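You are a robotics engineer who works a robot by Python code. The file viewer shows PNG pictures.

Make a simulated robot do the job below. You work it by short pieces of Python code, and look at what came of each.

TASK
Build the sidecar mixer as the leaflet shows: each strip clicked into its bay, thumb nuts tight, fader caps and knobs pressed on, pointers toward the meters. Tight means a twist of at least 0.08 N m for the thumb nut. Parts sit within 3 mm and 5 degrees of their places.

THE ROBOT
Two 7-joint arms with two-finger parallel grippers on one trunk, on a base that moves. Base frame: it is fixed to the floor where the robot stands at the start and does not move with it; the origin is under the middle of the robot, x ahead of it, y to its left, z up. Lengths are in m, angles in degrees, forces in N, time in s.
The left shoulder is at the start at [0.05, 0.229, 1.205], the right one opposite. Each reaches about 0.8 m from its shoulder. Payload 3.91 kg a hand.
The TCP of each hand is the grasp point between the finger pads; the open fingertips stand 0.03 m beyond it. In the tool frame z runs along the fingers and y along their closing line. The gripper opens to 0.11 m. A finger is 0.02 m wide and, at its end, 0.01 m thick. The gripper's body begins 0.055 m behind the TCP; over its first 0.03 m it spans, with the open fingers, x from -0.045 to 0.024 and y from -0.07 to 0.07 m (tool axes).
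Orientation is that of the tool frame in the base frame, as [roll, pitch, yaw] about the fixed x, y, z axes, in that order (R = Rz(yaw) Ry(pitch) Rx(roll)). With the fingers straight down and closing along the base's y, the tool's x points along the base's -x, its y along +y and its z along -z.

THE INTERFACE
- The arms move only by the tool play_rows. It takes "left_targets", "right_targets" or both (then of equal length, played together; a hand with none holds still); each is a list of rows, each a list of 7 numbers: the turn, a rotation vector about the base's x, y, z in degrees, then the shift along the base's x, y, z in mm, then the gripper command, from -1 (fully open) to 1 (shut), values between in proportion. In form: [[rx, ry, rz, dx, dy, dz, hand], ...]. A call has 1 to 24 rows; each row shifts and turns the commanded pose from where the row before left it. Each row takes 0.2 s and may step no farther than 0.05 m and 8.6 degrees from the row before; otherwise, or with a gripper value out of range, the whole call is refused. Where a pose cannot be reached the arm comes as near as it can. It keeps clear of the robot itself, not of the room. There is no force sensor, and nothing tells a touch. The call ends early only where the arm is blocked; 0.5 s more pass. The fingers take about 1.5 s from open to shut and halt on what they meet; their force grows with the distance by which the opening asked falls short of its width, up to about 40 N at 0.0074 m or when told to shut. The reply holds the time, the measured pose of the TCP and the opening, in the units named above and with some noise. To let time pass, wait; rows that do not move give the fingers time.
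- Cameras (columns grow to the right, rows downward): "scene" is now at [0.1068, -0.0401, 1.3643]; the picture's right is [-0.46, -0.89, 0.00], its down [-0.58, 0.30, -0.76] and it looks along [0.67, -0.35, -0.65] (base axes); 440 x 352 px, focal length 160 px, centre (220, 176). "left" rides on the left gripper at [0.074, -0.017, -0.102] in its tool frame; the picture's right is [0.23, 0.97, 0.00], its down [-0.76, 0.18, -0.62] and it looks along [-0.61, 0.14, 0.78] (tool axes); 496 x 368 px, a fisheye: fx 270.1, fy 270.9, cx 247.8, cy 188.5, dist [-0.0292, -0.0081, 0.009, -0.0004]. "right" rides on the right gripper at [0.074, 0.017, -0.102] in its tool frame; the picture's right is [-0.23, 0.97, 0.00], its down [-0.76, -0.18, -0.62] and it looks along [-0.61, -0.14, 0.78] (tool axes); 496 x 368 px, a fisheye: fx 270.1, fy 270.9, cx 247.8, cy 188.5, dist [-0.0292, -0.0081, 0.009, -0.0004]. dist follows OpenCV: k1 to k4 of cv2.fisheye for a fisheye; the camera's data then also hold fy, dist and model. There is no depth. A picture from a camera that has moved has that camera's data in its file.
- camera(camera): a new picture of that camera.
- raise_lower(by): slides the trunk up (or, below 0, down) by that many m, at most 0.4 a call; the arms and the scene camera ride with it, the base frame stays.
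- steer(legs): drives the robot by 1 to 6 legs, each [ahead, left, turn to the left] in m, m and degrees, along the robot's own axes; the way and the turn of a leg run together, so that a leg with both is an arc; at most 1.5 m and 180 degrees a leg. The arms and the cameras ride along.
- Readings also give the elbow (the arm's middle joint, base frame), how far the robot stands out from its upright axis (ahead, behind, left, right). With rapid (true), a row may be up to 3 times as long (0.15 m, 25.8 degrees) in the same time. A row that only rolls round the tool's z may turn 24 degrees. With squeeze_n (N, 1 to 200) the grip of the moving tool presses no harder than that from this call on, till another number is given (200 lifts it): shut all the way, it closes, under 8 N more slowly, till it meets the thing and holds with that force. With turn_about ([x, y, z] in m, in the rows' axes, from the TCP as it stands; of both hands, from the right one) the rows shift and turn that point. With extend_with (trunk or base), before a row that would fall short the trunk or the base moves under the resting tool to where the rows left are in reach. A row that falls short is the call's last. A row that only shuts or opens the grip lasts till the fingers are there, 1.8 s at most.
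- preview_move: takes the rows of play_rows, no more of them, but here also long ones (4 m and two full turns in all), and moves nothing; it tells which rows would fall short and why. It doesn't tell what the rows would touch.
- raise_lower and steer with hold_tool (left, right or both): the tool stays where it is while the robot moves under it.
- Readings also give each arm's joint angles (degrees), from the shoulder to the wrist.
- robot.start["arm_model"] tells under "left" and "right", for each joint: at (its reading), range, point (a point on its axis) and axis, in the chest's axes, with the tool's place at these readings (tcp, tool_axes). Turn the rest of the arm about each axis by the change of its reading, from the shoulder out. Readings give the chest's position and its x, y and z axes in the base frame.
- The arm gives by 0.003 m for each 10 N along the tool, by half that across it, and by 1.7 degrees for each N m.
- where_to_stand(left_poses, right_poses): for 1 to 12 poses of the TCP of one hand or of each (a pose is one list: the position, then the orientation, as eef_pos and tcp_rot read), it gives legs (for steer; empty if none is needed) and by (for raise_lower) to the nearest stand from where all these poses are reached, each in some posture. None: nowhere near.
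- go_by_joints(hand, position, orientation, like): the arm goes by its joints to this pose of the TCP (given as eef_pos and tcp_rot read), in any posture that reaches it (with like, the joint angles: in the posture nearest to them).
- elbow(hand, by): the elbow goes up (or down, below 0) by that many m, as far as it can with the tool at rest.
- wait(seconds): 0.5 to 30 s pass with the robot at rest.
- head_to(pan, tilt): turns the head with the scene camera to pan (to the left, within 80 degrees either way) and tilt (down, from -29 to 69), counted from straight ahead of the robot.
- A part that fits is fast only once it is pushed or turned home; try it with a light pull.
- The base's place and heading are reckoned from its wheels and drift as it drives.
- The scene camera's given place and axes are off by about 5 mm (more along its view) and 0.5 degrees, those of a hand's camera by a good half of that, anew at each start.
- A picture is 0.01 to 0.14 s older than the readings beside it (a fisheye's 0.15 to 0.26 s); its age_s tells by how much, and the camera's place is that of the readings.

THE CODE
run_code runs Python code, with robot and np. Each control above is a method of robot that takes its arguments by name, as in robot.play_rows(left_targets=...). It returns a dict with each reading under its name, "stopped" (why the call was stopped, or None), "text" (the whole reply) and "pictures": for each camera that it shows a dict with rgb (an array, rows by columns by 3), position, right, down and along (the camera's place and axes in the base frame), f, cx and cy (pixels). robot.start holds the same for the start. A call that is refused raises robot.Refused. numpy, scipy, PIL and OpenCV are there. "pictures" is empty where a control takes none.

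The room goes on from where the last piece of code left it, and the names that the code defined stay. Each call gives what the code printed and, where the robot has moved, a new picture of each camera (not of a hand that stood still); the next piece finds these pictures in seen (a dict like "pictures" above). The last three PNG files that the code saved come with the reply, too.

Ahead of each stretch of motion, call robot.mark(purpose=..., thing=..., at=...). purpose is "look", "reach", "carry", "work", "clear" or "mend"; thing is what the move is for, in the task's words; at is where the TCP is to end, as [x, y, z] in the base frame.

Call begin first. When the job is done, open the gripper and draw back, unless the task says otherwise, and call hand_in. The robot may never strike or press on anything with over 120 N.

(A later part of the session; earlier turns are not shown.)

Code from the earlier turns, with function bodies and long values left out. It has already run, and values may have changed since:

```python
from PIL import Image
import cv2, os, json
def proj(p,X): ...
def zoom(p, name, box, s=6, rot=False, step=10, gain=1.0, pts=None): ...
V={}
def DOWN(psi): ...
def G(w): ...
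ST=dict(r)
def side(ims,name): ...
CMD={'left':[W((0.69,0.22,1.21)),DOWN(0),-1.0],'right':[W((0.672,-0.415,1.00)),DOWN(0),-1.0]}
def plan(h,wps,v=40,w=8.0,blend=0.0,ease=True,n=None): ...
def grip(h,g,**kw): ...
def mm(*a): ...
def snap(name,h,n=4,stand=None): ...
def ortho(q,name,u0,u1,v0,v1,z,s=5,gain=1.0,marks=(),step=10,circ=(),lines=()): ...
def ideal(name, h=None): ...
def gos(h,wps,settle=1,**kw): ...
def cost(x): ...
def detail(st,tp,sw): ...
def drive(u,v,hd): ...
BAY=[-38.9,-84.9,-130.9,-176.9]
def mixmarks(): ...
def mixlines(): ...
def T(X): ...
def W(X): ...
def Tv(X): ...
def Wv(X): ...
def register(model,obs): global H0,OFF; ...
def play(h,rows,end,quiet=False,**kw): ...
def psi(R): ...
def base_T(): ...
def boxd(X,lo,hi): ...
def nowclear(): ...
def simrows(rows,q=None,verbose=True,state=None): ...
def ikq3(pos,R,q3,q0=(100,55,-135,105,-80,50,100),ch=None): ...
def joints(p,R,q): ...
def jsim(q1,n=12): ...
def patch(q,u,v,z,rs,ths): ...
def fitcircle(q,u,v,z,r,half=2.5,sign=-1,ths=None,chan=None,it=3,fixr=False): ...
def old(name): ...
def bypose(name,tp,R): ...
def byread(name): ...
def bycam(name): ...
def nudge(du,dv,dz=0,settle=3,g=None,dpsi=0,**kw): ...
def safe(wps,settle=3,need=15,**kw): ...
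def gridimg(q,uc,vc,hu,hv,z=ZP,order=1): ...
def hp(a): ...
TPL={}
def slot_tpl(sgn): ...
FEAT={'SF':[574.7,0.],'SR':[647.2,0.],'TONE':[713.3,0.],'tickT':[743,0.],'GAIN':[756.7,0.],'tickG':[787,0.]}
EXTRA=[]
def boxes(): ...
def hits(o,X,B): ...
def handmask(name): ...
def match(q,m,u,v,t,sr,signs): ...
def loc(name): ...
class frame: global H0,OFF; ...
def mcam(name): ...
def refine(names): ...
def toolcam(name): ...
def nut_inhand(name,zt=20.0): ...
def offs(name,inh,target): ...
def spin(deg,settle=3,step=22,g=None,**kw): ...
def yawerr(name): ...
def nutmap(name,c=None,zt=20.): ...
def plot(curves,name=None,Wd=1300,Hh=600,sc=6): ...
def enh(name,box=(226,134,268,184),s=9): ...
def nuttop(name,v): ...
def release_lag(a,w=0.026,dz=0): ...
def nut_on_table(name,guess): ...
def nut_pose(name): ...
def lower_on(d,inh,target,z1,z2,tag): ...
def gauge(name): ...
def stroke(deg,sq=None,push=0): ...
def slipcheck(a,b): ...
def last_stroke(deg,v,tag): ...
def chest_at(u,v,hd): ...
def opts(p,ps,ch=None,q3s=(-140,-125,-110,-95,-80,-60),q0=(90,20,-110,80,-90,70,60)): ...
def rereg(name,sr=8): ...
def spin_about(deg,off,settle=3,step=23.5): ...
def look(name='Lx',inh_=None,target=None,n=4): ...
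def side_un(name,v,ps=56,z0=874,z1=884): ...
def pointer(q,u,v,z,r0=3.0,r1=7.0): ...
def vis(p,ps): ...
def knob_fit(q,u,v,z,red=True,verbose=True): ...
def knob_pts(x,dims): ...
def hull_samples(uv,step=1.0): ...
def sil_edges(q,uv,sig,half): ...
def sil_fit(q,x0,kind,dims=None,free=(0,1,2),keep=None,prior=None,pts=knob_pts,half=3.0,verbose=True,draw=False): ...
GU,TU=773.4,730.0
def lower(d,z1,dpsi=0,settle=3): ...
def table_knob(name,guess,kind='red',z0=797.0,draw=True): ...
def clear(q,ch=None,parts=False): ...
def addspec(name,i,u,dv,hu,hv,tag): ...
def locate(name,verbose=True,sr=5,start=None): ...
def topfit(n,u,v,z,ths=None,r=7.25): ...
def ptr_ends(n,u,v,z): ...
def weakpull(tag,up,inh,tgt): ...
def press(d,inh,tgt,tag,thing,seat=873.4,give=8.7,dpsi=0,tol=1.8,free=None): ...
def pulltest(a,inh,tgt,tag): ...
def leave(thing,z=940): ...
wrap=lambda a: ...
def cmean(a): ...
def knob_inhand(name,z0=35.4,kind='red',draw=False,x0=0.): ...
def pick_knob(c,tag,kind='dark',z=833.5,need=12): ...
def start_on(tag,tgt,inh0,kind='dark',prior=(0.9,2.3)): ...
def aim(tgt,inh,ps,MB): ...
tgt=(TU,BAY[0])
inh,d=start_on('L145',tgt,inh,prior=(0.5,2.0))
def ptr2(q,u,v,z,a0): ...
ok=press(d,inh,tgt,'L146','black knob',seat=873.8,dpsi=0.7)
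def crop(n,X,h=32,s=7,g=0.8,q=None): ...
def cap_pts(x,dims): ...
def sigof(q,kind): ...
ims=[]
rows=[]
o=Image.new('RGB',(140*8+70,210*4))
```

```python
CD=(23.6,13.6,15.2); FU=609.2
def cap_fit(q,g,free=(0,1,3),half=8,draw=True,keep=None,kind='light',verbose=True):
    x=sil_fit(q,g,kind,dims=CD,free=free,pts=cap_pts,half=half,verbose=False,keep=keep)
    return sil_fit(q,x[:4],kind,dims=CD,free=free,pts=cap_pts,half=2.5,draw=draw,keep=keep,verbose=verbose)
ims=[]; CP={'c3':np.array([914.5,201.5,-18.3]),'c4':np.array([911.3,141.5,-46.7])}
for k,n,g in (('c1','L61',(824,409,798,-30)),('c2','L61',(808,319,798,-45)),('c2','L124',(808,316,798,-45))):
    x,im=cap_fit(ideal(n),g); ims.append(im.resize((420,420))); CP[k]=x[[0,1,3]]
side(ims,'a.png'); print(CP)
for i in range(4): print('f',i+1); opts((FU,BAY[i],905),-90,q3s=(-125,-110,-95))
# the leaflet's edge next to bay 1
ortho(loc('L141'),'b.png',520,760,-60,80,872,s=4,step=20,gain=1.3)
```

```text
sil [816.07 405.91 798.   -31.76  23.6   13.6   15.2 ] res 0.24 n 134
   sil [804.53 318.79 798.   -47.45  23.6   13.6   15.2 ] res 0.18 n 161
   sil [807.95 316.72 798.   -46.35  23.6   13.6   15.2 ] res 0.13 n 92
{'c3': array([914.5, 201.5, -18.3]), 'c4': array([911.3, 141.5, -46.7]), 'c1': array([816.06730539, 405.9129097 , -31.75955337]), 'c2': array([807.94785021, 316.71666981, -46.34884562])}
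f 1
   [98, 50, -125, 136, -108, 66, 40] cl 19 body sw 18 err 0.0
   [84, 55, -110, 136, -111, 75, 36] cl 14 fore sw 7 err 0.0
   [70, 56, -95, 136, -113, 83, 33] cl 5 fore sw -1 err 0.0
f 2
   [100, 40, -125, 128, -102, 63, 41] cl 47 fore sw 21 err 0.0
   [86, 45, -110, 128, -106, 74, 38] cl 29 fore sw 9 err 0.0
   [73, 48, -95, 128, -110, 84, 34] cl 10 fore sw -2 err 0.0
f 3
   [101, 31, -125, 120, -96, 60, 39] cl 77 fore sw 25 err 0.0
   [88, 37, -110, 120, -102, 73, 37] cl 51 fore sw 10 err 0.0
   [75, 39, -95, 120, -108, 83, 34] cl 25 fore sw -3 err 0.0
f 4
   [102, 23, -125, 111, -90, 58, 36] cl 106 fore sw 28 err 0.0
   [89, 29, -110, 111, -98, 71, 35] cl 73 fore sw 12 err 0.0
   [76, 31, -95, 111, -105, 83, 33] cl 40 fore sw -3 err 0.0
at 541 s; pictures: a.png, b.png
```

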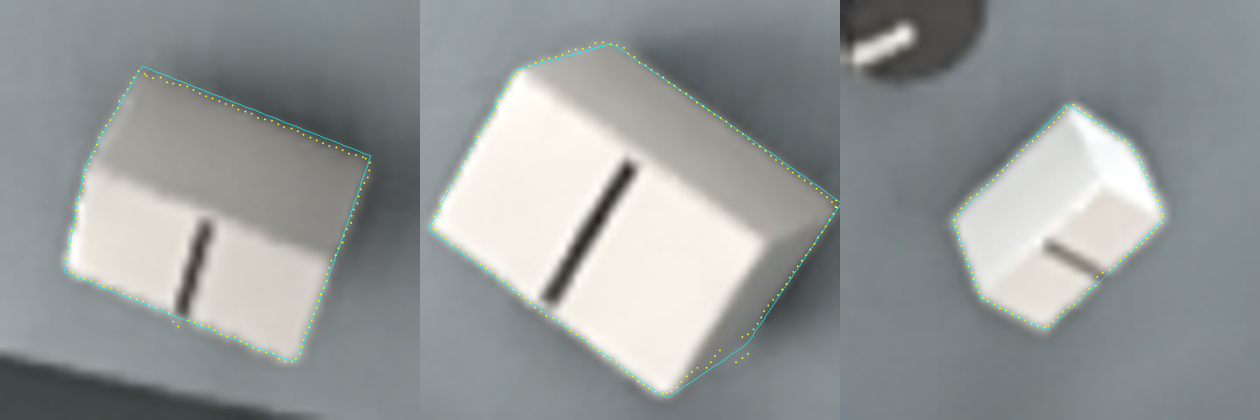

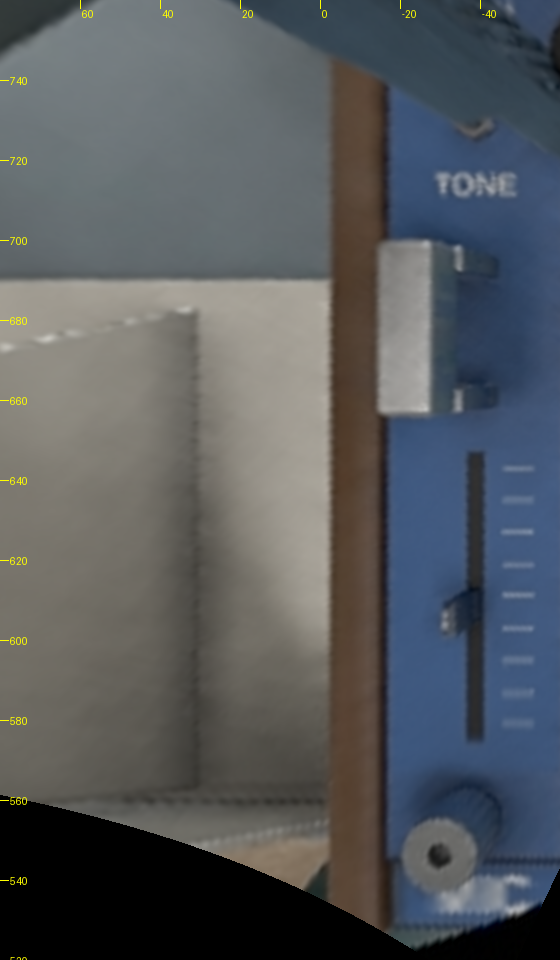

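```python
leave('black knob')
g=np.array([820,404,-31.5]); robot.mark(purpose='reach',thing='fader cap',at=W(mm(*g[:2],833)).tolist())
wps=[(mm(742,-15,955),DOWN(-67),None),(mm(790,70,958),DOWN(-78),G(0.039)),(mm(822,385,915),DOWN(-115),None),(mm(*g[:2],872),DOWN(g[2]-90),None)]
rows,end=plan('left',wps,v=[30,38,42,20],w=8.4,blend=0.8); o=simrows(rows); print([(round(x[0]),x[1],x[4][:3].round().astype(int).tolist()) for x in o])
safe(wps,v=[30,38,42,20],w=8.4,blend=0.8,need=25)
snap('L147','left',6); x,im=cap_fit(ideal('L147'),(*g[:2],798.5,g[2])); im.save('a.png'); cap_fit(ideal('L147'),x[:4],free=(0,1,2,3),draw=False)
```

```text
sim 2 rows: min clear 52 (fing) at row 0; end sw 3 q [80, 64, -94, 120, -100, 82, 36]; max ik err 0.0000
sim 15 rows: min clear 38 (fing) at row 1; end sw 27 q [80, 116, -113, 89, -85, 59, -108]; max ik err 0.0000
[(48, 'fing', [81, 67, -93]), (38, 'fing', [82, 72, -93]), (44, 'fing', [82, 78, -93]), (67, 'body', [82, 84, -93]), (78, 'body', [81, 90, -93]), (85, 'body', [80, 97, -94]), (82, 'fore', [80, 103, -95]), (78, 'fore', [79, 108, -96]), (75, 'fore', [78, 112, -98]), (72, 'fore', [78, 115, -99]), (69, 'fore', [78, 117, -101]), (64, 'fore', [78, 118, -103]), (57, 'fore', [79, 117, -107]), (48, 'fore', [80, 116, -111]), (43, 'fore', [80, 116, -113])]
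sim 15 rows: min clear 38 (fing) at row 1; end sw 27 q [80, 116, -113, 89, -85, 59, -108]; max ik err 0.0000
left cmd [820. 404. 872.] psi -121.5 err [-2.3 -1.9  2.3] rot [0.2 0.3 0.1] open 0.0396 t 545.7 q [78, 116, -110, 90, -84, 59, -107] sw 27 cl 46
   sil [821.22 404.14 798.5  -31.85  23.6   13.6   15.2 ] res 0.21 n 123
   sil [821.28 404.38 798.01 -32.62  23.6   13.6   15.2 ] res 0.17 n 122
at 546 s; pictures: scene, left, a.png
```

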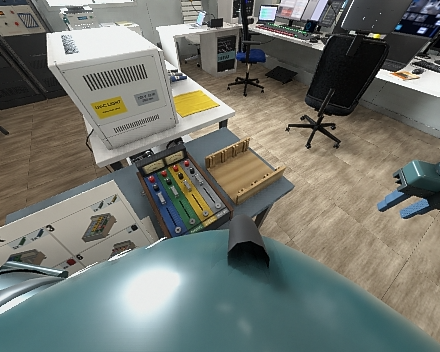

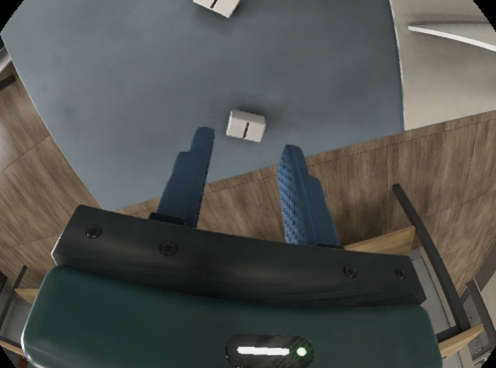

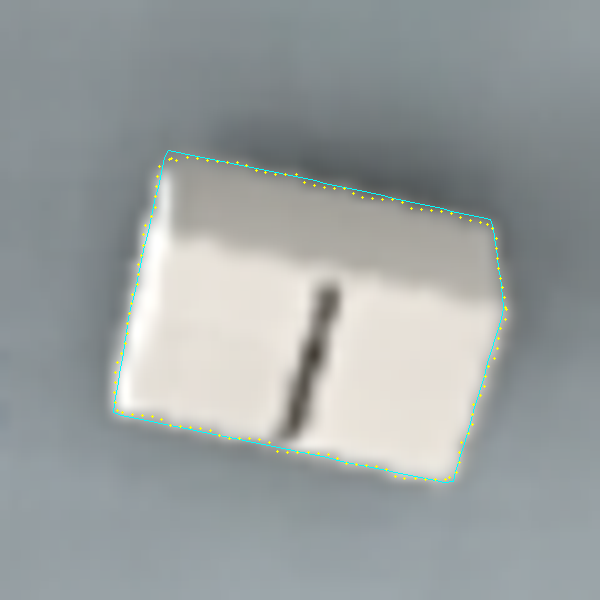

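```python
def cap_inhand(name,z0=34.9,x0=0.,draw=False,kind='light'):
    q=toolcam(name); e=proj(q,W(mm(5,0,-27)))-proj(q,W(mm(0,0,-27))); t=proj(q,W(mm(0,5,-27)))-proj(q,W(mm(0,0,-27))); t/=np.linalg.norm(t); nn=np.array([-t[1],t[0]]); c0=proj(q,W(mm(0,0,-27)))
    keep=lambda E,n:(np.abs(n@nn)>0.9)&(np.abs((E-c0)@t)<16)
    r=cap_fit(q,(x0,-0.1,-z0,90),free=(0,3),half=3,draw=draw,keep=keep,kind=kind); x=r[0] if draw else r
    out=([x[0],0.15,z0],x[3]-90); return (*out,r[1]) if draw else out
def pick_cap(x,tag,need=20):
    R=DOWN(x[3]-90)
    safe([(mm(x[0],x[1],852),R,None),(mm(x[0],x[1],833),None,None)],v=[14,10],settle=2,need=need)
    snap(tag+'a','left',8); y,im0=cap_fit(toolcam(tag+'a'),(0,0,-35,90),free=(0,1,2,3),half=4)
    assert abs(y[0])<3 and abs(y[1])<4
    grip('left',1.0,squeeze_n=40); assert 0.021<ST['left_opening']<0.0245
    snap(tag,'left',8); inh,ya,im=cap_inhand(tag,draw=True,x0=y[0]); side([im0,im],'a.png'); return inh,ya,y
x[3]=-32.2
inh,ya,y=pick_cap(x,'L148'); print(inh,ya)
```

```text
sim 5 rows: min clear 30 (fore) at row 4; end sw 34 q [79, 111, -120, 86, -82, 51, -109]; max ik err 0.0000
left cmd [821.2 404.1 833. ] psi -122.2 err [-1.3 -2.7  1.6] rot [0.  0.2 0. ] open 0.0396 t 547.3 q [78, 111, -119, 86, -81, 51, -109] sw 34 cl 32
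   sil [ -0.68  -3.1  -35.4   89.57  23.6   13.6   15.2 ] res 0.20 n 151
left cmd [821.2 404.1 833. ] psi -122.2 err [-1.3 -2.7  1.6] rot [0.  0.2 0. ] open 0.0235 t 548.1 q [78, 111, -119, 86, -81, 51, -109] sw 34 cl 32
   sil [ -0.58  -0.1  -34.9   90.    23.6   13.6   15.2 ] res 0.18 n 64
[np.float64(-0.5815118362533743), 0.15, 34.9] 0.004602382712420194
at 548 s; pictures: scene, left, a.png
```

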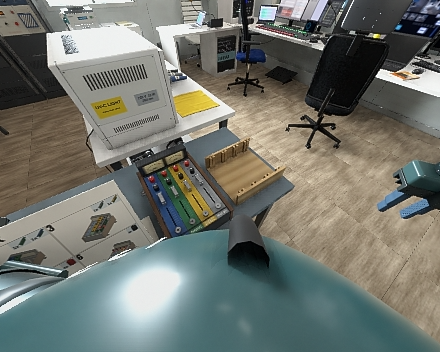

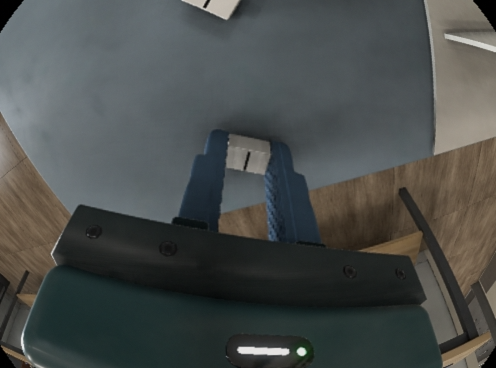

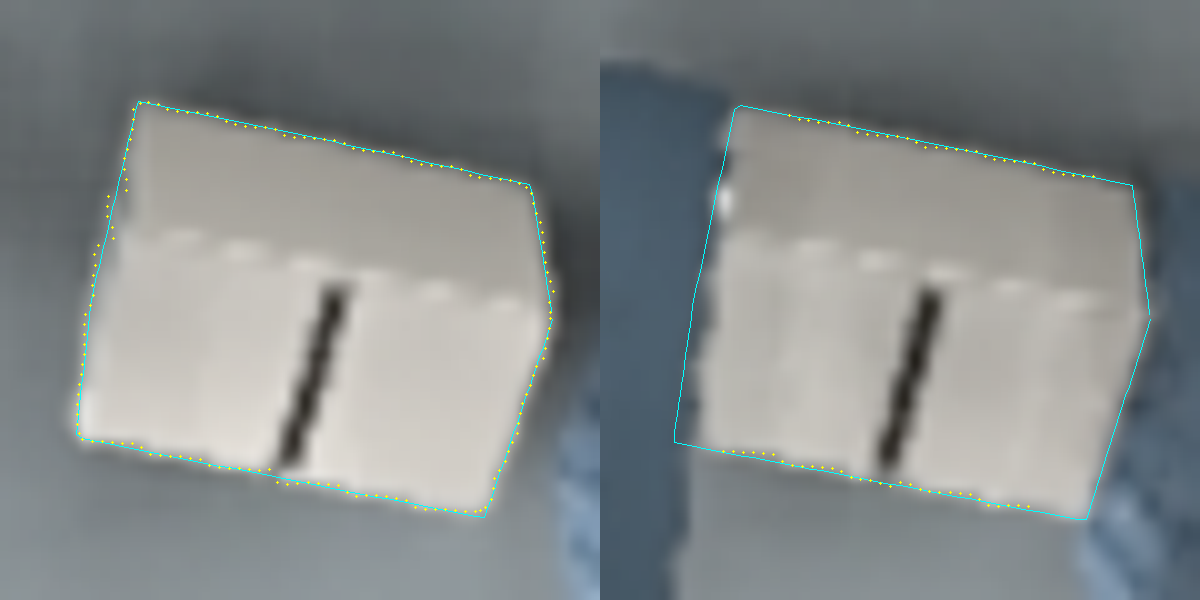

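```python
ps=-90.0; tgt=(FU,BAY[3]); MB=np.array([1.4,2.8])
robot.mark(purpose='carry',thing='fader cap',at=W(mm(*tgt,909)).tolist())
wps=[(mm(822,396,885),DOWN(-120),None),(mm(815,210,945),DOWN(-108),None),(mm(768,35,960),DOWN(-100),None),(mm(690,-100,962),DOWN(-93),None),(mm(614,-172,952),DOWN(ps),None),(mm(*aim(tgt,inh,ps,MB),925.5),DOWN(ps),None)]
safe(wps,v=[25,44,44,42,35,15],w=8.4,blend=0.8,need=15)
look('L149',n=8); i2,ya,im=cap_inhand('L149',draw=True,x0=inh[0]); d=offs('L149',inh,tgt); print(d,'yaw',ya+psi(V['L149'][0]['loc'][1])+90)
side([im,ortho(loc('L149'),None,560,660,-200,-100,883.8,s=6,step=10,marks=[(FU,v) for v in BAY])],'a.png')
```

```text
sim 21 rows: min clear 32 (body) at row 12; end sw -5 q [76, 31, -91, 111, -104, 87, 33]; max ik err 0.0000
left cmd [ 608.  -180.3  925.5] psi -90.0 err [-0.2  1.1  2.5] rot [ 0.1  0.3 -0.3] open 0.0235 t 553.0 q [77, 32, -92, 112, -104, 86, 33] sw -4 cl 47
L149 n 2 rms 0.02 tcp [ 609.16 -176.42  924.11] vs cmd [ 1.21  3.87 -1.39] rot vs cmd [0.1  0.3  0.02]
   sil [ -0.24  -0.1  -34.9   90.04  23.6   13.6   15.2 ] res 0.13 n 64
[  0.37780828  -1.12665123 889.20957174] yaw 0.056226437957874964
at 553 s; pictures: scene, left, a.png
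```

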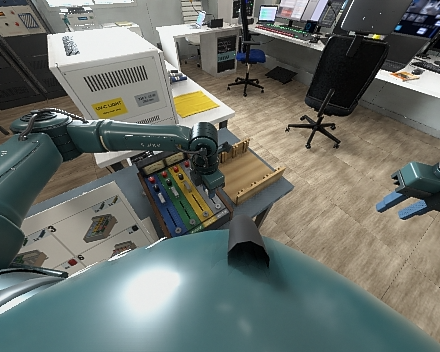

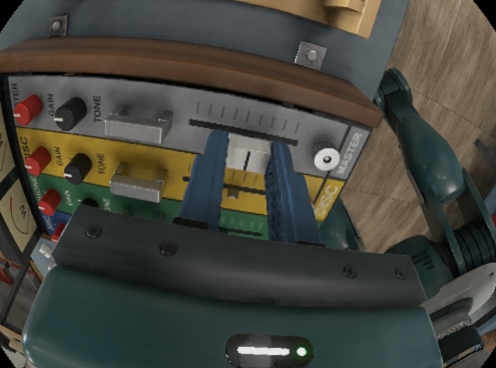

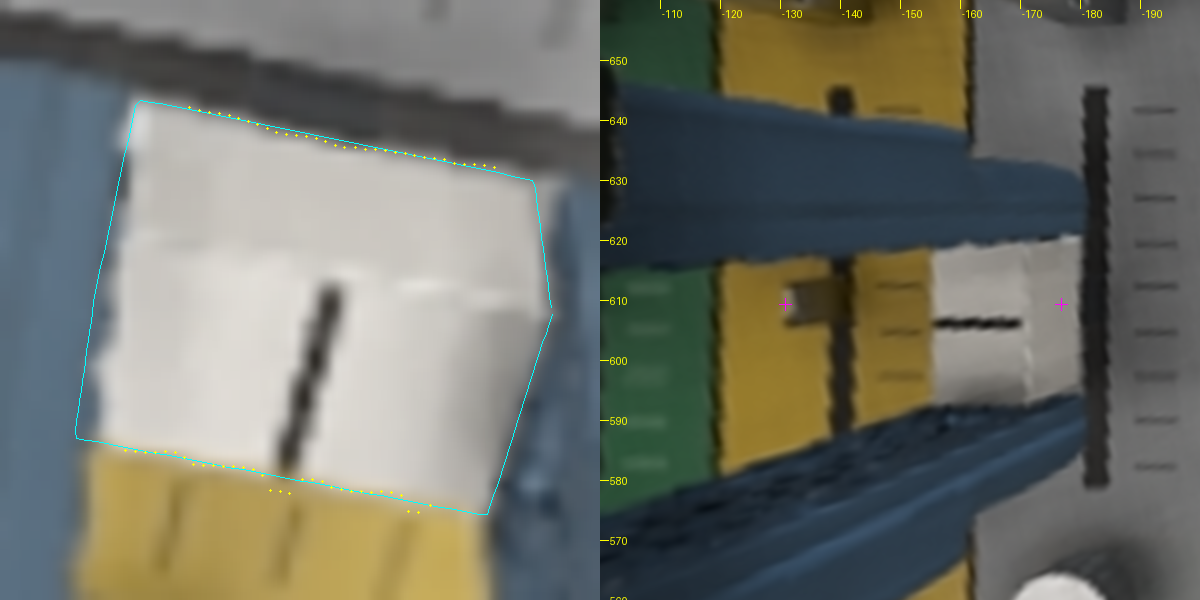

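```python
q=loc('L78b'); A=[]
for t,u in (('kF',582.9),('kM',610.9),('kR',638.9)):
    hu=7.5 if t!='kM' else 11.5
    a=-hp(gridimg(q,u,BAY[2]-11.0,hu+3,5+3)[0])[15:-15,15:-15]; TPL[t]=(a,hu,5); FEAT[t]=[u,-11.0]; A.append(a)
side([Image.fromarray(np.clip(128+a/np.abs(a).max()*127,0,255).astype(np.uint8)).convert('RGB').resize((a.shape[1]*3,a.shape[0]*3)) for a in A],'b.png')
for n in ('L78b','L67b','L141'): locate(n,start=V[n][0]['loc'],sr=3)
locate('L149',start=V['L149'][0]['loc'],sr=3); print([(o[0],o[1]) for o in V['L149'][0]['obs']])
inh=[-0.4,0.15,34.9]; d=offs('L149',inh,tgt); print(d)
```

```text
L78b n 7 rms 0.09 tcp [ 556.6  -175.32  904.85] vs cmd [ 2.14  3.71 -1.99] rot vs cmd [-0.09 -0.1   0.21]
Traceback (most recent call last):
  File "code185", line 6, in <module>
    for n in ('L78b','L67b','L141'): locate(n,start=V[n][0]['loc'],sr=3)
                                     ~~~~~~^^^^^^^^^^^^^^^^^^^^^^^^^^^^^
  File "code132", line 11, in locate
    X=W(np.array(X)/1e3); uv=np.array([o[2] for o in O])
  File "code49", line 4, in W
    def W(X): return Rz(H0).apply(np.asarray(X,float))+OFF
                     ~~~~~~~~~~~~^^^^^^^^^^^^^^^^^^^^^
ValueError: Expected input of shape (3,) or (P, 3), got (0,).
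at 553 s; pictures: b.png
```

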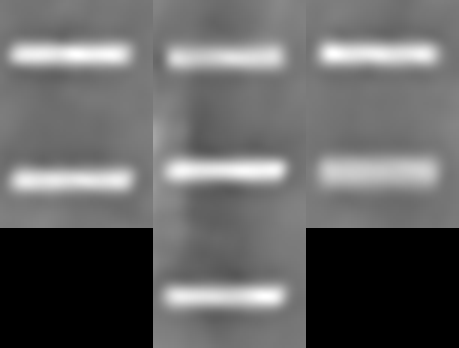

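```python
locate('L141',start=V['L141'][0]['loc'],sr=3)
locate('L149',start=V['L149'][0]['loc'],sr=3); print([(o[0],o[1]) for o in V['L149'][0]['obs']])
inh=[-0.4,0.15,34.9]; d=offs('L149',inh,tgt); print(d)
assert np.abs(d[:2]).max()<2
BIAS=np.array([1.4,2.6,-2.5])
d[1]+=0.2
lower(d,880.0)
d=look('L150',inh,tgt,n=8); print(cap_inhand('L150',x0=inh[0]))
```

```text
L141 n 13 rms 0.13 tcp [729.23 -85.99 926.61] vs cmd [ 0.35  1.76 -0.89] rot vs cmd [ 0.29 -0.14  0.04]
L149 n 5 rms 0.11 tcp [ 609.2  -176.21  924.15] vs cmd [ 1.25  4.08 -1.35] rot vs cmd [ 0.09  0.35 -0.08]
[('TONE', 2), ('SR', 3), ('kF', 3), ('kM', 3), ('kR', 3)]
[  0.35790342  -1.15093467 889.25144725]
left cmd [ 608.3 -181.2  916.2] psi -90.0 err [-1.2  0.   2.1] rot [ 0.3  0.2 -0.2] open 0.0235 t 554.5 q [76, 31, -92, 111, -104, 86, 32] sw -4 cl 43
L150 n 2 rms 0.02 tcp [ 609.25 -178.13  915.72] vs cmd [ 0.95  3.11 -0.53] rot vs cmd [0.3  0.2  0.03]
   offset to target [  0.22   0.64 880.82]
   sil [ -0.4  -0.1 -34.9  90.   23.6  13.6  15.2] res 0.31 n 64
([np.float64(-0.39995595569486186), 0.15, 34.9], np.float64(-2.8081782218691842e-05))
at 555 s; pictures: scene, left
```

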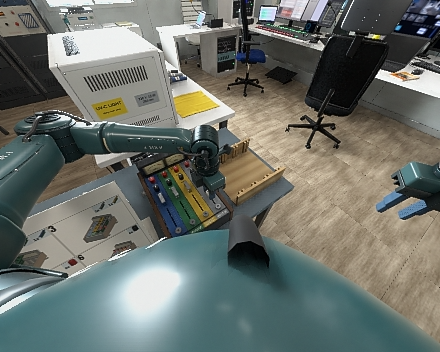

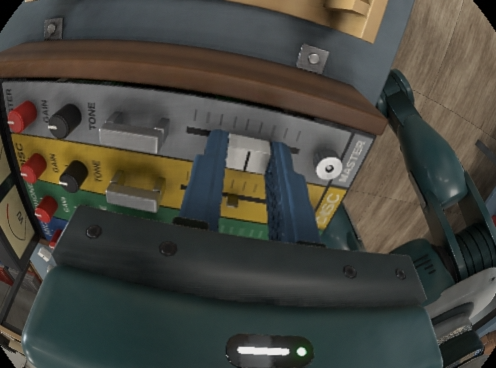

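```python
q=loc('L78b')
for t,u,dv,hu,hv,sg in (('SRo',649.0,0,3.6,4,1),('SFo',572.8,0,3.6,4,1),('k9',643.4,-11.5,3,5,-1),('k1',578.4,-11.5,3,5,-1),('k5',610.9,-13.2,11.5,3.2,-1)):
    TPL[t]=(sg*hp(gridimg(q,u,BAY[2]+dv,hu+3,hv+3)[0])[15:-15,15:-15].copy(),hu,hv); FEAT[t]=[u,dv]
for n in ('L141','L149','L150'): locate(n,start=V[n][0]['loc'],sr=3); print([(o[0],o[1]) for o in V[n][0]['obs']])
d=offs('L150',inh,tgt); print(d)
```

```text
L141 n 20 rms 0.17 tcp [729.28 -86.16 926.64] vs cmd [ 0.4   1.59 -0.86] rot vs cmd [ 0.44 -0.15  0.05]
[('SF', 0), ('SR', 0), ('TONE', 0), ('kF', 0), ('kM', 0), ('kR', 0), ('SRo', 0), ('SFo', 0), ('k9', 0), ('k1', 0), ('k5', 0), ('SR', 1), ('TONE', 1), ('kR', 1), ('SRo', 1), ('k9', 1), ('TONE', 2), ('GAIN', 2), ('TONE', 3), ('GAIN', 3)]
L149 n 10 rms 0.09 tcp [ 609.25 -176.27  924.28] vs cmd [ 1.3   4.01 -1.22] rot vs cmd [ 0.07  0.39 -0.02]
[('TONE', 2), ('SR', 3), ('kF', 3), ('kM', 3), ('kR', 3), ('SRo', 3), ('SFo', 3), ('k9', 3), ('k1', 3), ('k5', 3)]
L150 n 8 rms 0.12 tcp [ 609.26 -178.07  916.06] vs cmd [ 0.95  3.17 -0.19] rot vs cmd [ 0.28  0.28 -0.09]
[('TONE', 2), ('SR', 3), ('kF', 3), ('SRo', 3), ('SFo', 3), ('k9', 3), ('k1', 3), ('k5', 3)]
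[  0.26193132   0.59649478 881.16459074]
at 555 s; pictures: none, as the robot has not moved
```

```python
robot.mark(purpose='work',thing='fader cap',at=W(mm(*tgt,908.5)).tolist())
p=T(CMD['left'][0])*1e3
gos('left',[(mm(p[0]+0.2,p[1]+0.5,p[2]-1.5),None,None),(mm(p[0]+0.2,p[1]+0.5,p[2]-11),None,None)],v=[1.6,4],settle=3,ease=False)
d=look('L151',inh,tgt,n=8); i2,ya,im=cap_inhand('L151',x0=inh[0],draw=True); im.save('a.png')
```

```text
left cmd [ 608.5 -180.7  905.2] psi -90.0 err [-1.6  0.   4.4] rot [ 0.   0.3 -0.3] open 0.0235 t 556.0 q [75, 31, -93, 110, -106, 85, 32] sw -4 cl 39
L151 n 6 rms 0.10 tcp [ 609.02 -178.15  907.88] vs cmd [0.51 2.58 2.63] rot vs cmd [ 0.01  0.3  -0.01]
   offset to target [  0.51   0.85 872.98]
   sil [ -0.41  -0.1  -34.9   90.    23.6   13.6   15.2 ] res 0.25 n 64
at 556 s; pictures: scene, left, a.png
```

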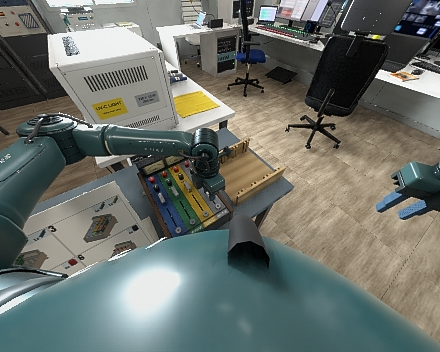

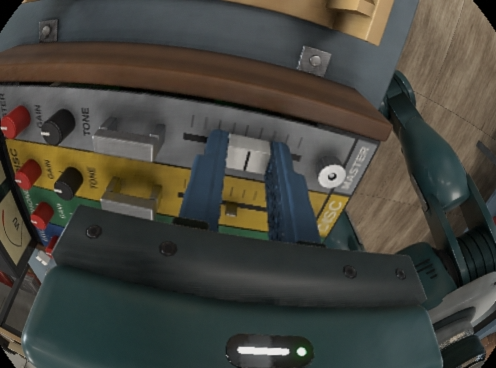

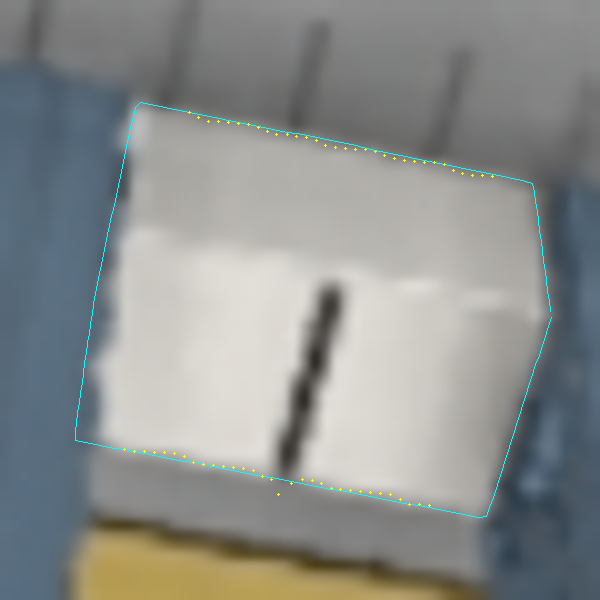

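```python
def pulltest(a,inh,tgt,tag,lvl=2.9):
    p=T(CMD['left'][0])*1e3; z=T(V[tag+'p'][0]['loc'][0])[2]*1e3+0.3+lvl
    gos('left',[(mm(p[0],p[1],z-2),None,None),(mm(p[0],p[1],z),None,None)],v=[4.5,1.0],settle=2,ease=False)
    b=look(tag+'q',inh,tgt,n=6)
    if b[2]-a[2]>1.1: print('   came up'); return False
    nudge(0,0,0.8,settle=3); c_=look(tag+'r',inh,tgt,n=6); print('   rose by %.2f, then %.2f'%(b[2]-a[2],c_[2]-b[2]))
    return c_[2]-b[2]<0.3
nudge(0.2,0.3,-4.7,settle=3); a=look('L152p',inh,tgt,n=6)
print(pulltest(a,inh,tgt,'L152',lvl=2.0))
```

```text
left cmd [ 608.7 -180.4  900.5] psi -90.0 err [-1.8 -0.3  9.1] rot [ 0.1 -0.  -0.3] open 0.0235 t 556.9 q [75, 31, -93, 110, -106, 85, 32] sw -4 cl 38
L152p n 5 rms 0.11 tcp [ 608.87 -178.2   907.89] vs cmd [0.17 2.24 7.34] rot vs cmd [ 0.05  0.1  -0.05]
   offset to target [  0.54   0.87 872.99]
left cmd [ 608.7 -180.4  910.2] psi -90.0 err [ 0.3 -0.8  1.5] rot [ 0.3  0.2 -0.2] open 0.0235 t 558.2 q [75, 31, -93, 110, -105, 85, 32] sw -4 cl 40
L152q n 6 rms 0.14 tcp [ 609.37 -177.93  908.74] vs cmd [ 0.66  2.51 -1.45] rot vs cmd [ 0.26  0.28 -0.04]
   offset to target [  0.15   0.46 873.84]
left cmd [ 608.7 -180.4  911. ] psi -90.0 err [ 0.4 -0.8  0.7] rot [ 0.3  0.2 -0.2] open 0.0235 t 559.1 q [75, 31, -93, 110, -105, 85, 32] sw -4 cl 40
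L152r n 6 rms 0.14 tcp [ 609.37 -177.94  908.74] vs cmd [ 0.66  2.49 -2.25] rot vs cmd [ 0.26  0.28 -0.04]
   offset to target [  0.15   0.48 873.85]
   rose by 0.85, then 0.00
True
at 559 s; pictures: scene
```

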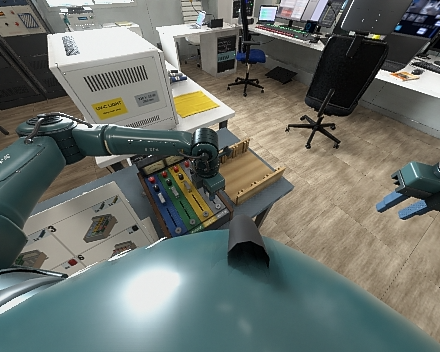

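```python
nudge(0,0,0.9,settle=3); a=look('L152s',inh,tgt,n=6)
```

```text
left cmd [ 608.7 -180.4  911.9] psi -90.0 err [-1.7 -0.3  1.8] rot [ 0.3  0.2 -0.2] open 0.0235 t 560.0 q [75, 31, -92, 110, -105, 85, 32] sw -4 cl 42
L152s n 6 rms 0.15 tcp [ 609.02 -178.12  910.87] vs cmd [ 0.31  2.31 -1.02] rot vs cmd [0.27 0.28 0.02]
   offset to target [  0.5    0.66 875.98]
at 560 s; pictures: scene
```

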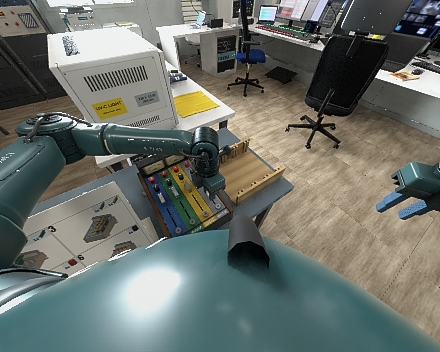

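```python
robot.mark(purpose='mend',thing='fader cap',at=W(mm(*tgt,908.5)).tolist())
nudge(0.2,0.3,-10.9,settle=3); a=look('L153p',inh,tgt,n=6)
p=T(CMD['left'][0])*1e3
gos('left',[(mm(p[0],p[1],908),None,None),(mm(p[0],p[1],910.1),None,None)],v=[4.5,1.0],settle=2,ease=False); b=look('L153q',inh,tgt,n=6)
nudge(0,0,0.7,settle=3); c_=look('L153r',inh,tgt,n=6)
```

```text
left cmd [ 608.9 -180.1  901. ] psi -90.0 err [-1.4 -0.5  8.5] rot [ 0.   0.  -0.1] open 0.0235 t 561.3 q [75, 31, -93, 110, -106, 85, 32] sw -4 cl 39
L153p n 5 rms 0.17 tcp [ 608.86 -178.28  907.71] vs cmd [-0.05  1.85  6.72] rot vs cmd [-0.04  0.09 -0.06]
   offset to target [  0.55   1.   872.81]
left cmd [ 608.9 -180.1  910.1] psi -90.0 err [-1.8 -0.6  1.7] rot [ 0.3  0.4 -0.3] open 0.0235 t 562.6 q [75, 31, -92, 110, -105, 85, 32] sw -5 cl 41
L153q n 6 rms 0.09 tcp [ 609.24 -178.34  910.  ] vs cmd [ 0.33  1.79 -0.1 ] rot vs cmd [0.28 0.44 0.04]
   offset to target [  0.38   0.87 875.1 ]
left cmd [ 608.9 -180.1  910.8] psi -90.0 err [-1.8 -0.6  1.3] rot [ 0.3  0.4 -0.3] open 0.0235 t 563.5 q [75, 31, -92, 110, -105, 85, 32] sw -5 cl 41
L153r n 6 rms 0.09 tcp [ 609.3  -178.35  910.43] vs cmd [ 0.39  1.79 -0.37] rot vs cmd [ 0.29  0.42 -0.03]
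   offset to target [  0.31   0.87 875.54]
at 564 s; pictures: scene
```

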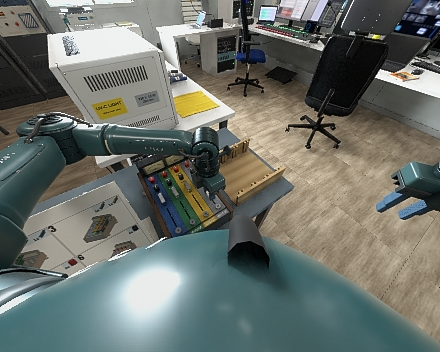

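```python
p=T(CMD['left'][0])*1e3
nudge(0.1,0.3,908.3-p[2],settle=3); look('L154a',inh,tgt,n=6)
nudge(0,0,-0.9,settle=3); look('L154b',inh,tgt,n=6)
nudge(0,0,-5.4,settle=3); look('L154c',inh,tgt,n=6)
```

```text
left cmd [ 609.  -179.8  908.3] psi -90.0 err [-0.8 -0.7  2. ] rot [ 0.2  0.4 -0.3] open 0.0235 t 564.4 q [75, 31, -92, 110, -105, 85, 32] sw -5 cl 40
L154a n 6 rms 0.10 tcp [ 609.63 -178.2   908.28] vs cmd [ 0.62  1.63 -0.02] rot vs cmd [ 0.19  0.43 -0.01]
   offset to target [ -0.02   0.78 873.38]
left cmd [ 609.  -179.8  907.4] psi -90.0 err [-0.7 -0.5  2.8] rot [ 0.1  0.1 -0.1] open 0.0235 t 565.3 q [75, 31, -93, 110, -106, 85, 32] sw -4 cl 40
L154b n 6 rms 0.12 tcp [ 609.58 -178.05  907.99] vs cmd [0.57 1.78 0.59] rot vs cmd [ 0.07  0.19 -0.03]
   offset to target [ -0.11   0.71 873.09]
left cmd [ 609.  -179.8  902. ] psi -90.0 err [-0.8 -0.7  7.8] rot [ 0.   0.  -0.1] open 0.0235 t 566.4 q [75, 31, -93, 110, -106, 85, 32] sw -4 cl 38
L154c n 5 rms 0.20 tcp [ 609.53 -178.17  907.72] vs cmd [0.53 1.66 5.72] rot vs cmd [-0.05  0.13 -0.07]
   offset to target [ -0.11   0.9  872.82]
at 566 s; pictures: scene
```

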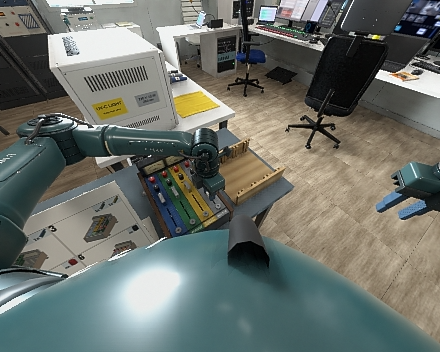

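```python
def ecc(a,b,box,pad=0):
    A=np.asarray(V[a][0]['rgb'],np.float32).mean(-1)[box[1]:box[3],box[0]:box[2]]; B=np.asarray(V[b][0]['rgb'],np.float32).mean(-1)[box[1]:box[3],box[0]:box[2]]
    M=np.eye(2,3,dtype=np.float32); _,M=cv2.findTransformECC(A,B,M,cv2.MOTION_TRANSLATION,(3,100,1e-6),None,1); return M[:,2].round(2)
for n in ('L149','L150','L151','L152p','L152q','L152r','L152s','L153p','L153q','L153r','L154a','L154b','L154c'):
    tp,R=V[n][0]['loc']; print(n,'cmd z %.1f'%(V[n][0]['cmd'][0][2]*1e3),'hand',(T(tp)*1e3).round(2),'cap line shift',ecc('L152p',n,(238,146,258,168)),'scale ticks',ecc('L152p',n,(190,108,310,128)) if n>'L150' else '')
```

```text
L149 cmd z 925.5 hand [ 609.25 -176.27  924.28] cap line shift [ 0.04 -0.12] scale ticks 
L150 cmd z 916.2 hand [ 609.26 -178.07  916.06] cap line shift [ 0.04 -0.09] scale ticks 
L151 cmd z 905.2 hand [ 609.02 -178.15  907.88] cap line shift [-0.    0.03] scale ticks [-0.07  0.02]
L152p cmd z 900.5 hand [ 608.87 -178.2   907.89] cap line shift [-0.  0.] scale ticks [-0. -0.]
L152q cmd z 910.2 hand [ 609.37 -177.93  908.74] cap line shift [0.01 0.02] scale ticks [ 0.61 -1.05]
L152r cmd z 911.0 hand [ 609.37 -177.94  908.74] cap line shift [-0.01  0.01] scale ticks [ 0.65 -1.02]
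L152s cmd z 911.9 hand [ 609.02 -178.12  910.87] cap line shift [ 0.02 -0.07] scale ticks [ 0.43 -1.96]
L153p cmd z 901.0 hand [ 608.86 -178.28  907.71] cap line shift [ 0.01 -0.03] scale ticks [-0.26  0.22]
L153q cmd z 910.1 hand [ 609.24 -178.34  910.  ] cap line shift [ 0.02 -0.01] scale ticks [ 0.4  -1.12]
L153r cmd z 910.8 hand [ 609.3  -178.35  910.43] cap line shift [ 0.02 -0.04] scale ticks [ 0.74 -1.3 ]
L154a cmd z 908.3 hand [ 609.63 -178.2   908.28] cap line shift [ 0.02 -0.03] scale ticks [ 0.91 -0.06]
L154b cmd z 907.4 hand [ 609.58 -178.05  907.99] cap line shift [-0.01  0.02] scale ticks [ 1.1  -0.02]
L154c cmd z 902.0 hand [ 609.53 -178.17  907.72] cap line shift [-0.01  0.05] scale ticks [0.78 0.39]
at 566 s; pictures: none, as the robot has not moved
```

```python
nudge(-0.3,-1.5,4.5,settle=1,quiet=True)
nudge(0,0,-5.0,settle=3); a=look('L155p',inh,tgt,n=6)
p=T(CMD['left'][0])*1e3
gos('left',[(mm(p[0],p[1],907),None,None),(mm(p[0],p[1],909.0),None,None)],v=[4.5,1.0],settle=2,ease=False); b=look('L155q',inh,tgt,n=6)
for k in range(3):
    nudge(0,0,0.6,settle=3); c_=look('L155r%d'%k,inh,tgt,n=6)
    if c_[2]>874.3: break
```

```text
left cmd [ 608.7 -181.3  901.5] psi -90.0 err [-0.4  0.5  8.3] rot [ 0.3  0.1 -0.3] open 0.0235 t 567.8 q [75, 31, -92, 110, -106, 85, 32] sw -5 cl 39
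L155p n 5 rms 0.17 tcp [ 609.61 -178.41  907.72] vs cmd [0.9  2.92 6.22] rot vs cmd [ 0.26  0.2  -0.12]
   offset to target [ -0.14   0.95 872.83]
left cmd [ 608.7 -181.3  909. ] psi -90.0 err [-0.4  0.7  1.3] rot [ 0.4  0.4 -0.2] open 0.0235 t 569.1 q [75, 31, -92, 110, -105, 85, 32] sw -5 cl 39
L155q n 6 rms 0.14 tcp [ 609.78 -178.41  908.17] vs cmd [ 1.07  2.92 -0.83] rot vs cmd [0.39 0.42 0.02]
   offset to target [ -0.17   0.87 873.28]
left cmd [ 608.7 -181.3  909.6] psi -90.0 err [-0.4  0.7  1.1] rot [ 0.4  0.4 -0.2] open 0.0235 t 570.0 q [75, 31, -92, 110, -105, 85, 32] sw -5 cl 39
L155r0 n 6 rms 0.10 tcp [ 609.76 -178.33  908.47] vs cmd [ 1.05  3.01 -1.13] rot vs cmd [0.39 0.43 0.  ]
   offset to target [ -0.15   0.79 873.57]
left cmd [ 608.7 -181.3  910.2] psi -90.0 err [-1.9 -0.1  0.3] rot [ 0.2  0.3 -0.2] open 0.0235 t 570.9 q [75, 31, -92, 110, -105, 85, 32] sw -5 cl 39
L155r1 n 6 rms 0.17 tcp [ 609.35 -178.31  909.3 ] vs cmd [ 0.65  3.03 -0.9 ] rot vs cmd [0.19 0.34 0.01]
   offset to target [  0.2    0.89 874.4 ]
at 571 s; pictures: scene
```

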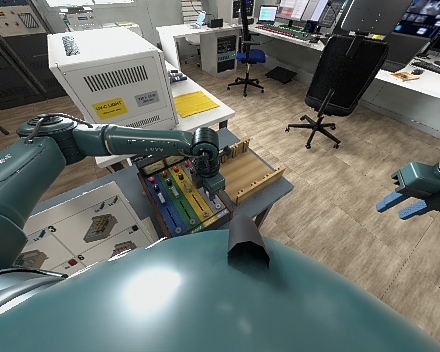

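```python
q=loc('L155p'); print(T(q['position'])*1e3)
L_=lambda v:((565,v),(655,v))
a1=ortho(q,None,565,655,-200,-150,872.5,s=10,step=5,lines=[L_(BAY[3]),L_(BAY[3]-6.8)])
a2=ortho(q,None,565,655,-200,-150,887.7,s=10,step=5,lines=[L_(BAY[3]+6.8),L_(BAY[3]-6.8)])
a3=ortho(loc('L73'),None,565,655,-200,-150,883.8,s=10,step=5,marks=[(FU,BAY[3])])
side([a1,a2,a3],'a.png')
# which stored hand pictures see the leaflet's front?
n_=np.array([-267,0,146.]); n_/=np.linalg.norm(n_); P0=np.array([530,95,834.])
for k,(p,h,s) in V.items():
    if h=='scene' or k=='tmp': continue
    C=T(p['position'])*1e3; dd=P0-C
    uv=proj(p,W(P0/1e3))
    if -dd@n_>0 and 0<uv[0]<496 and 0<uv[1]<368: print(k,h,C.round(),'dist %.0f cos %.2f'%(np.linalg.norm(dd),-dd@n_/np.linalg.norm(dd)),uv.round())
```

```text
[ 626.18133376 -255.41830247 1011.80880878]
R0 right [ 374. -181. 1241.] dist 516 cos 0.64 [398. 118.]
L0 left [ 364.  176. 1232.] dist 439 cos 0.77 [153.  85.]
R3 right [ 513. -285. 1240.] dist 556 cos 0.38 [462.  17.]
L4 left [ 761.  243. 1314.] dist 553 cos 0.05 [291. 142.]
L7 left [ 761.  244. 1313.] dist 553 cos 0.05 [291. 142.]
L8 left [ 760.  243. 1314.] dist 552 cos 0.05 [291. 142.]
L9 left [ 758.  242. 1314.] dist 551 cos 0.06 [291. 141.]
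L11 left [ 762.  243. 1313.] dist 552 cos 0.05 [291. 142.]
L13 left [ 763.  242. 1313.] dist 552 cos 0.05 [290. 143.]
L14 left [ 762.  244. 1313.] dist 552 cos 0.05 [291. 142.]
Lb left [ 761.  244. 1313.] dist 552 cos 0.05 [291. 142.]
Lj left [ 758.  244. 1314.] dist 552 cos 0.05 [291. 142.]
Lk left [ 762.  243. 1313.] dist 552 cos 0.05 [291. 142.]
L31 left [ 573. -159. 1011.] dist 312 cos 0.15 [233. 268.]
L32 left [ 482. -102. 1010.] dist 269 cos 0.47 [446. 147.]
L36 left [ 608. -139. 1010.] dist 303 cos 0.05 [144. 246.]
K0 left [ 608. -139. 1010.] dist 303 cos 0.05 [144. 246.]
K1 left [ 602. -144. 1009.] dist 305 cos 0.07 [160. 255.]
K2 left [ 596. -150. 1010.] dist 309 cos 0.08 [175. 260.]
L37 left [ 481. -102. 1010.] dist 269 cos 0.47 [445. 148.]
L51 left [ 629.  -36. 1025.] dist 252 cos 0.02 [ 91. 130.]
L70 left [ 668. -261. 1094.] dist 462 cos 0.01 [493. 133.]
L149 left [ 625. -255. 1028.] dist 411 cos 0.02 [257. 297.]
L150 left [ 626. -255. 1020.] dist 408 cos 0.01 [257. 301.]
L151 left [ 626. -255. 1012.] dist 404 cos 0.00 [258. 307.]
L152p left [ 625. -254. 1012.] dist 404 cos 0.00 [258. 307.]
L152q left [ 625. -255. 1012.] dist 404 cos 0.01 [257. 306.]
L152r left [ 625. -256. 1012.] dist 404 cos 0.01 [257. 306.]
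L152s left [ 624. -256. 1016.] dist 406 cos 0.01 [256. 304.]
L153p left [ 625. -256. 1012.] dist 405 cos 0.01 [257. 307.]
L153q left [ 625. -255. 1015.] dist 406 cos 0.01 [257. 304.]
L153r left [ 625. -255. 1015.] dist 406 cos 0.01 [257. 303.]
L154a left [ 626. -256. 1012.] dist 405 cos 0.00 [257. 307.]
L154b left [ 626. -255. 1012.] dist 404 cos 0.00 [257. 307.]
L154c left [ 625. -255. 1012.] dist 404 cos 0.01 [257. 307.]
L155p left [ 625. -256. 1011.] dist 404 cos 0.00 [258. 307.]
L155q left [ 624. -257. 1013.] dist 406 cos 0.01 [256. 305.]
L155r0 left [ 624. -257. 1014.] dist 406 cos 0.01 [256. 304.]
L155r1 left [ 625. -256. 1012.] dist 405 cos 0.00 [257. 306.]
at 571 s; pictures: a.png
```

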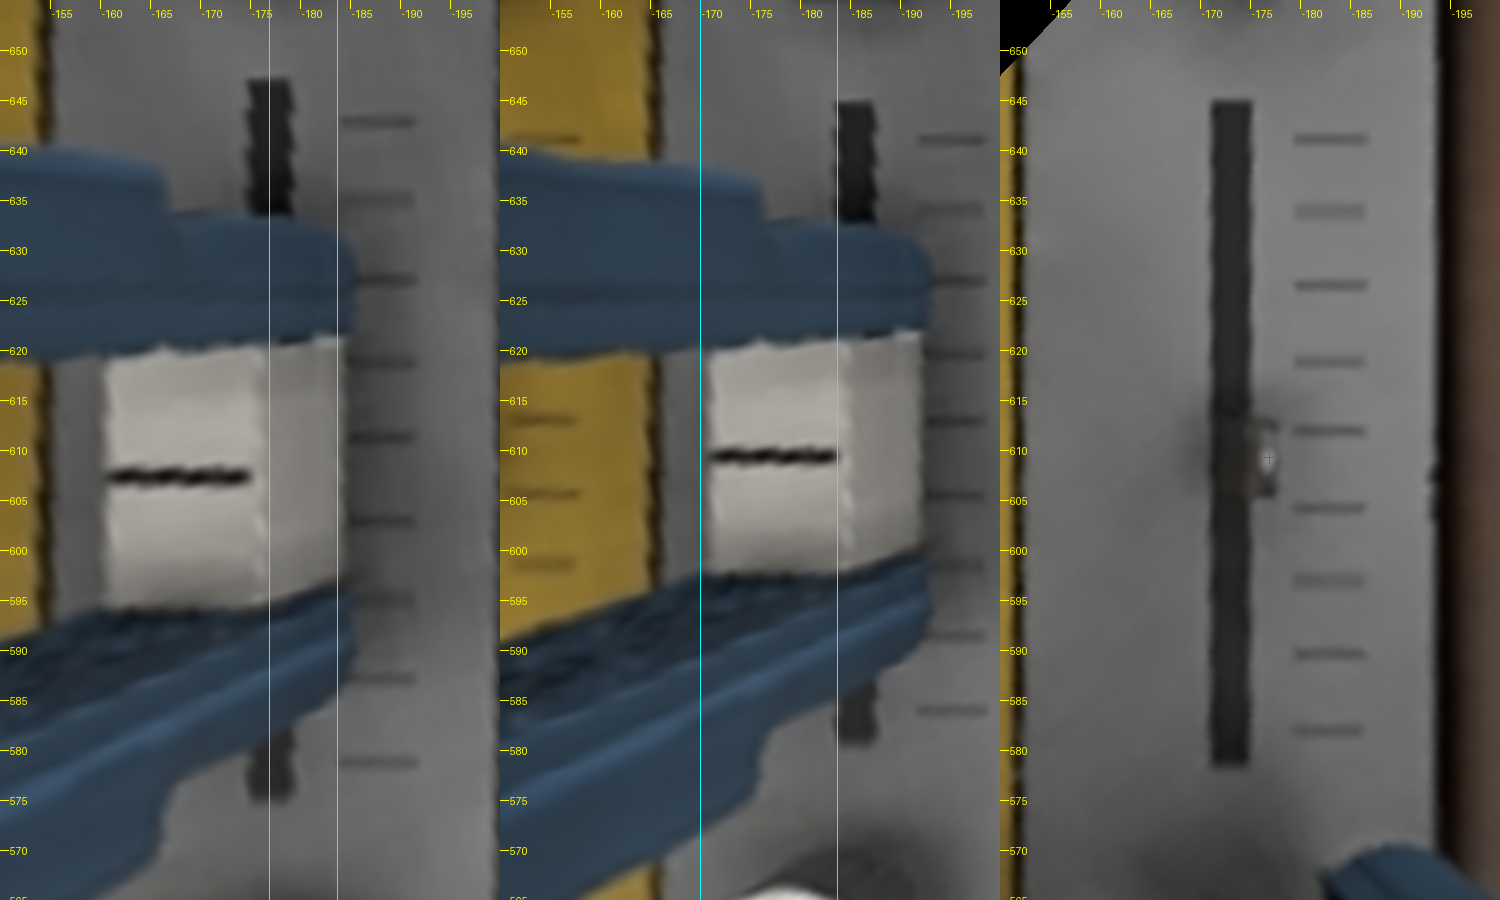

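```python
nudge(-0.1,2.2,2.0,settle=3); d=look('L156',inh,tgt,n=8)
```

```text
left cmd [ 608.6 -179.1  912.2] psi -90.0 err [-0.3 -1.2  2.6] rot [-0.1  0.1 -0.3] open 0.0235 t 571.8 q [75, 31, -92, 111, -105, 85, 32] sw -5 cl 40
L156 n 6 rms 0.12 tcp [ 608.9  -177.14  911.63] vs cmd [ 0.29  1.99 -0.57] rot vs cmd [-0.13  0.19 -0.06]
   offset to target [  0.57  -0.08 876.73]
at 572 s; pictures: scene
```

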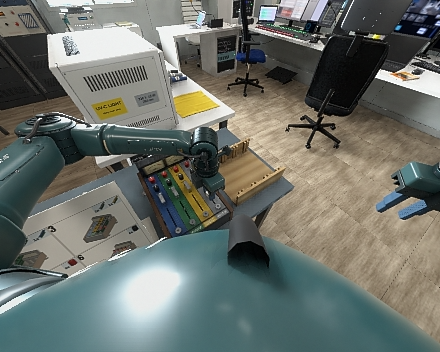

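```python
robot.mark(purpose='work',thing='fader cap',at=W(mm(*tgt,908.5)).tolist())
nudge(0.4,0,-11.2,settle=3); a=look('L157p',inh,tgt,n=6)
p=T(CMD['left'][0])*1e3
gos('left',[(mm(p[0],p[1],907),None,None),(mm(p[0],p[1],909.4),None,None)],v=[4.5,1.2],settle=2,ease=False); b=look('L157q',inh,tgt,n=6)
for k in range(3):
    nudge(0,0,0.6,settle=3); c_=look('L157r%d'%k,inh,tgt,n=6)
    if c_[2]>874.3: break
```

```text
left cmd [ 609.  -179.1  901. ] psi -90.0 err [-0.7 -0.8  8.4] rot [-0.1  0.  -0.2] open 0.0235 t 573.1 q [75, 31, -92, 110, -106, 85, 32] sw -5 cl 38
L157p n 6 rms 0.15 tcp [ 609.34 -177.44  907.64] vs cmd [0.34 1.69 6.64] rot vs cmd [-0.14  0.1  -0.04]
   offset to target [  0.07   0.23 872.74]
left cmd [ 609.  -179.1  909.4] psi -90.0 err [-1.2 -1.3  1.5] rot [ 0.1  0.2 -0.2] open 0.0235 t 574.4 q [75, 31, -92, 110, -106, 85, 32] sw -5 cl 39
L157q n 6 rms 0.12 tcp [ 609.64 -177.26  908.59] vs cmd [ 0.63  1.88 -0.81] rot vs cmd [ 0.07  0.28 -0.05]
   offset to target [ -0.12  -0.09 873.69]
left cmd [ 609.  -179.1  910. ] psi -90.0 err [-1.2 -1.4  1.2] rot [ 0.1  0.1 -0.2] open 0.0235 t 575.3 q [75, 31, -92, 110, -106, 85, 32] sw -5 cl 39
L157r0 n 6 rms 0.18 tcp [ 609.56 -177.3   909.22] vs cmd [ 0.56  1.83 -0.78] rot vs cmd [ 0.05  0.24 -0.09]
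   offset to target [ -0.07  -0.03 874.32]
at 575 s; pictures: scene
```

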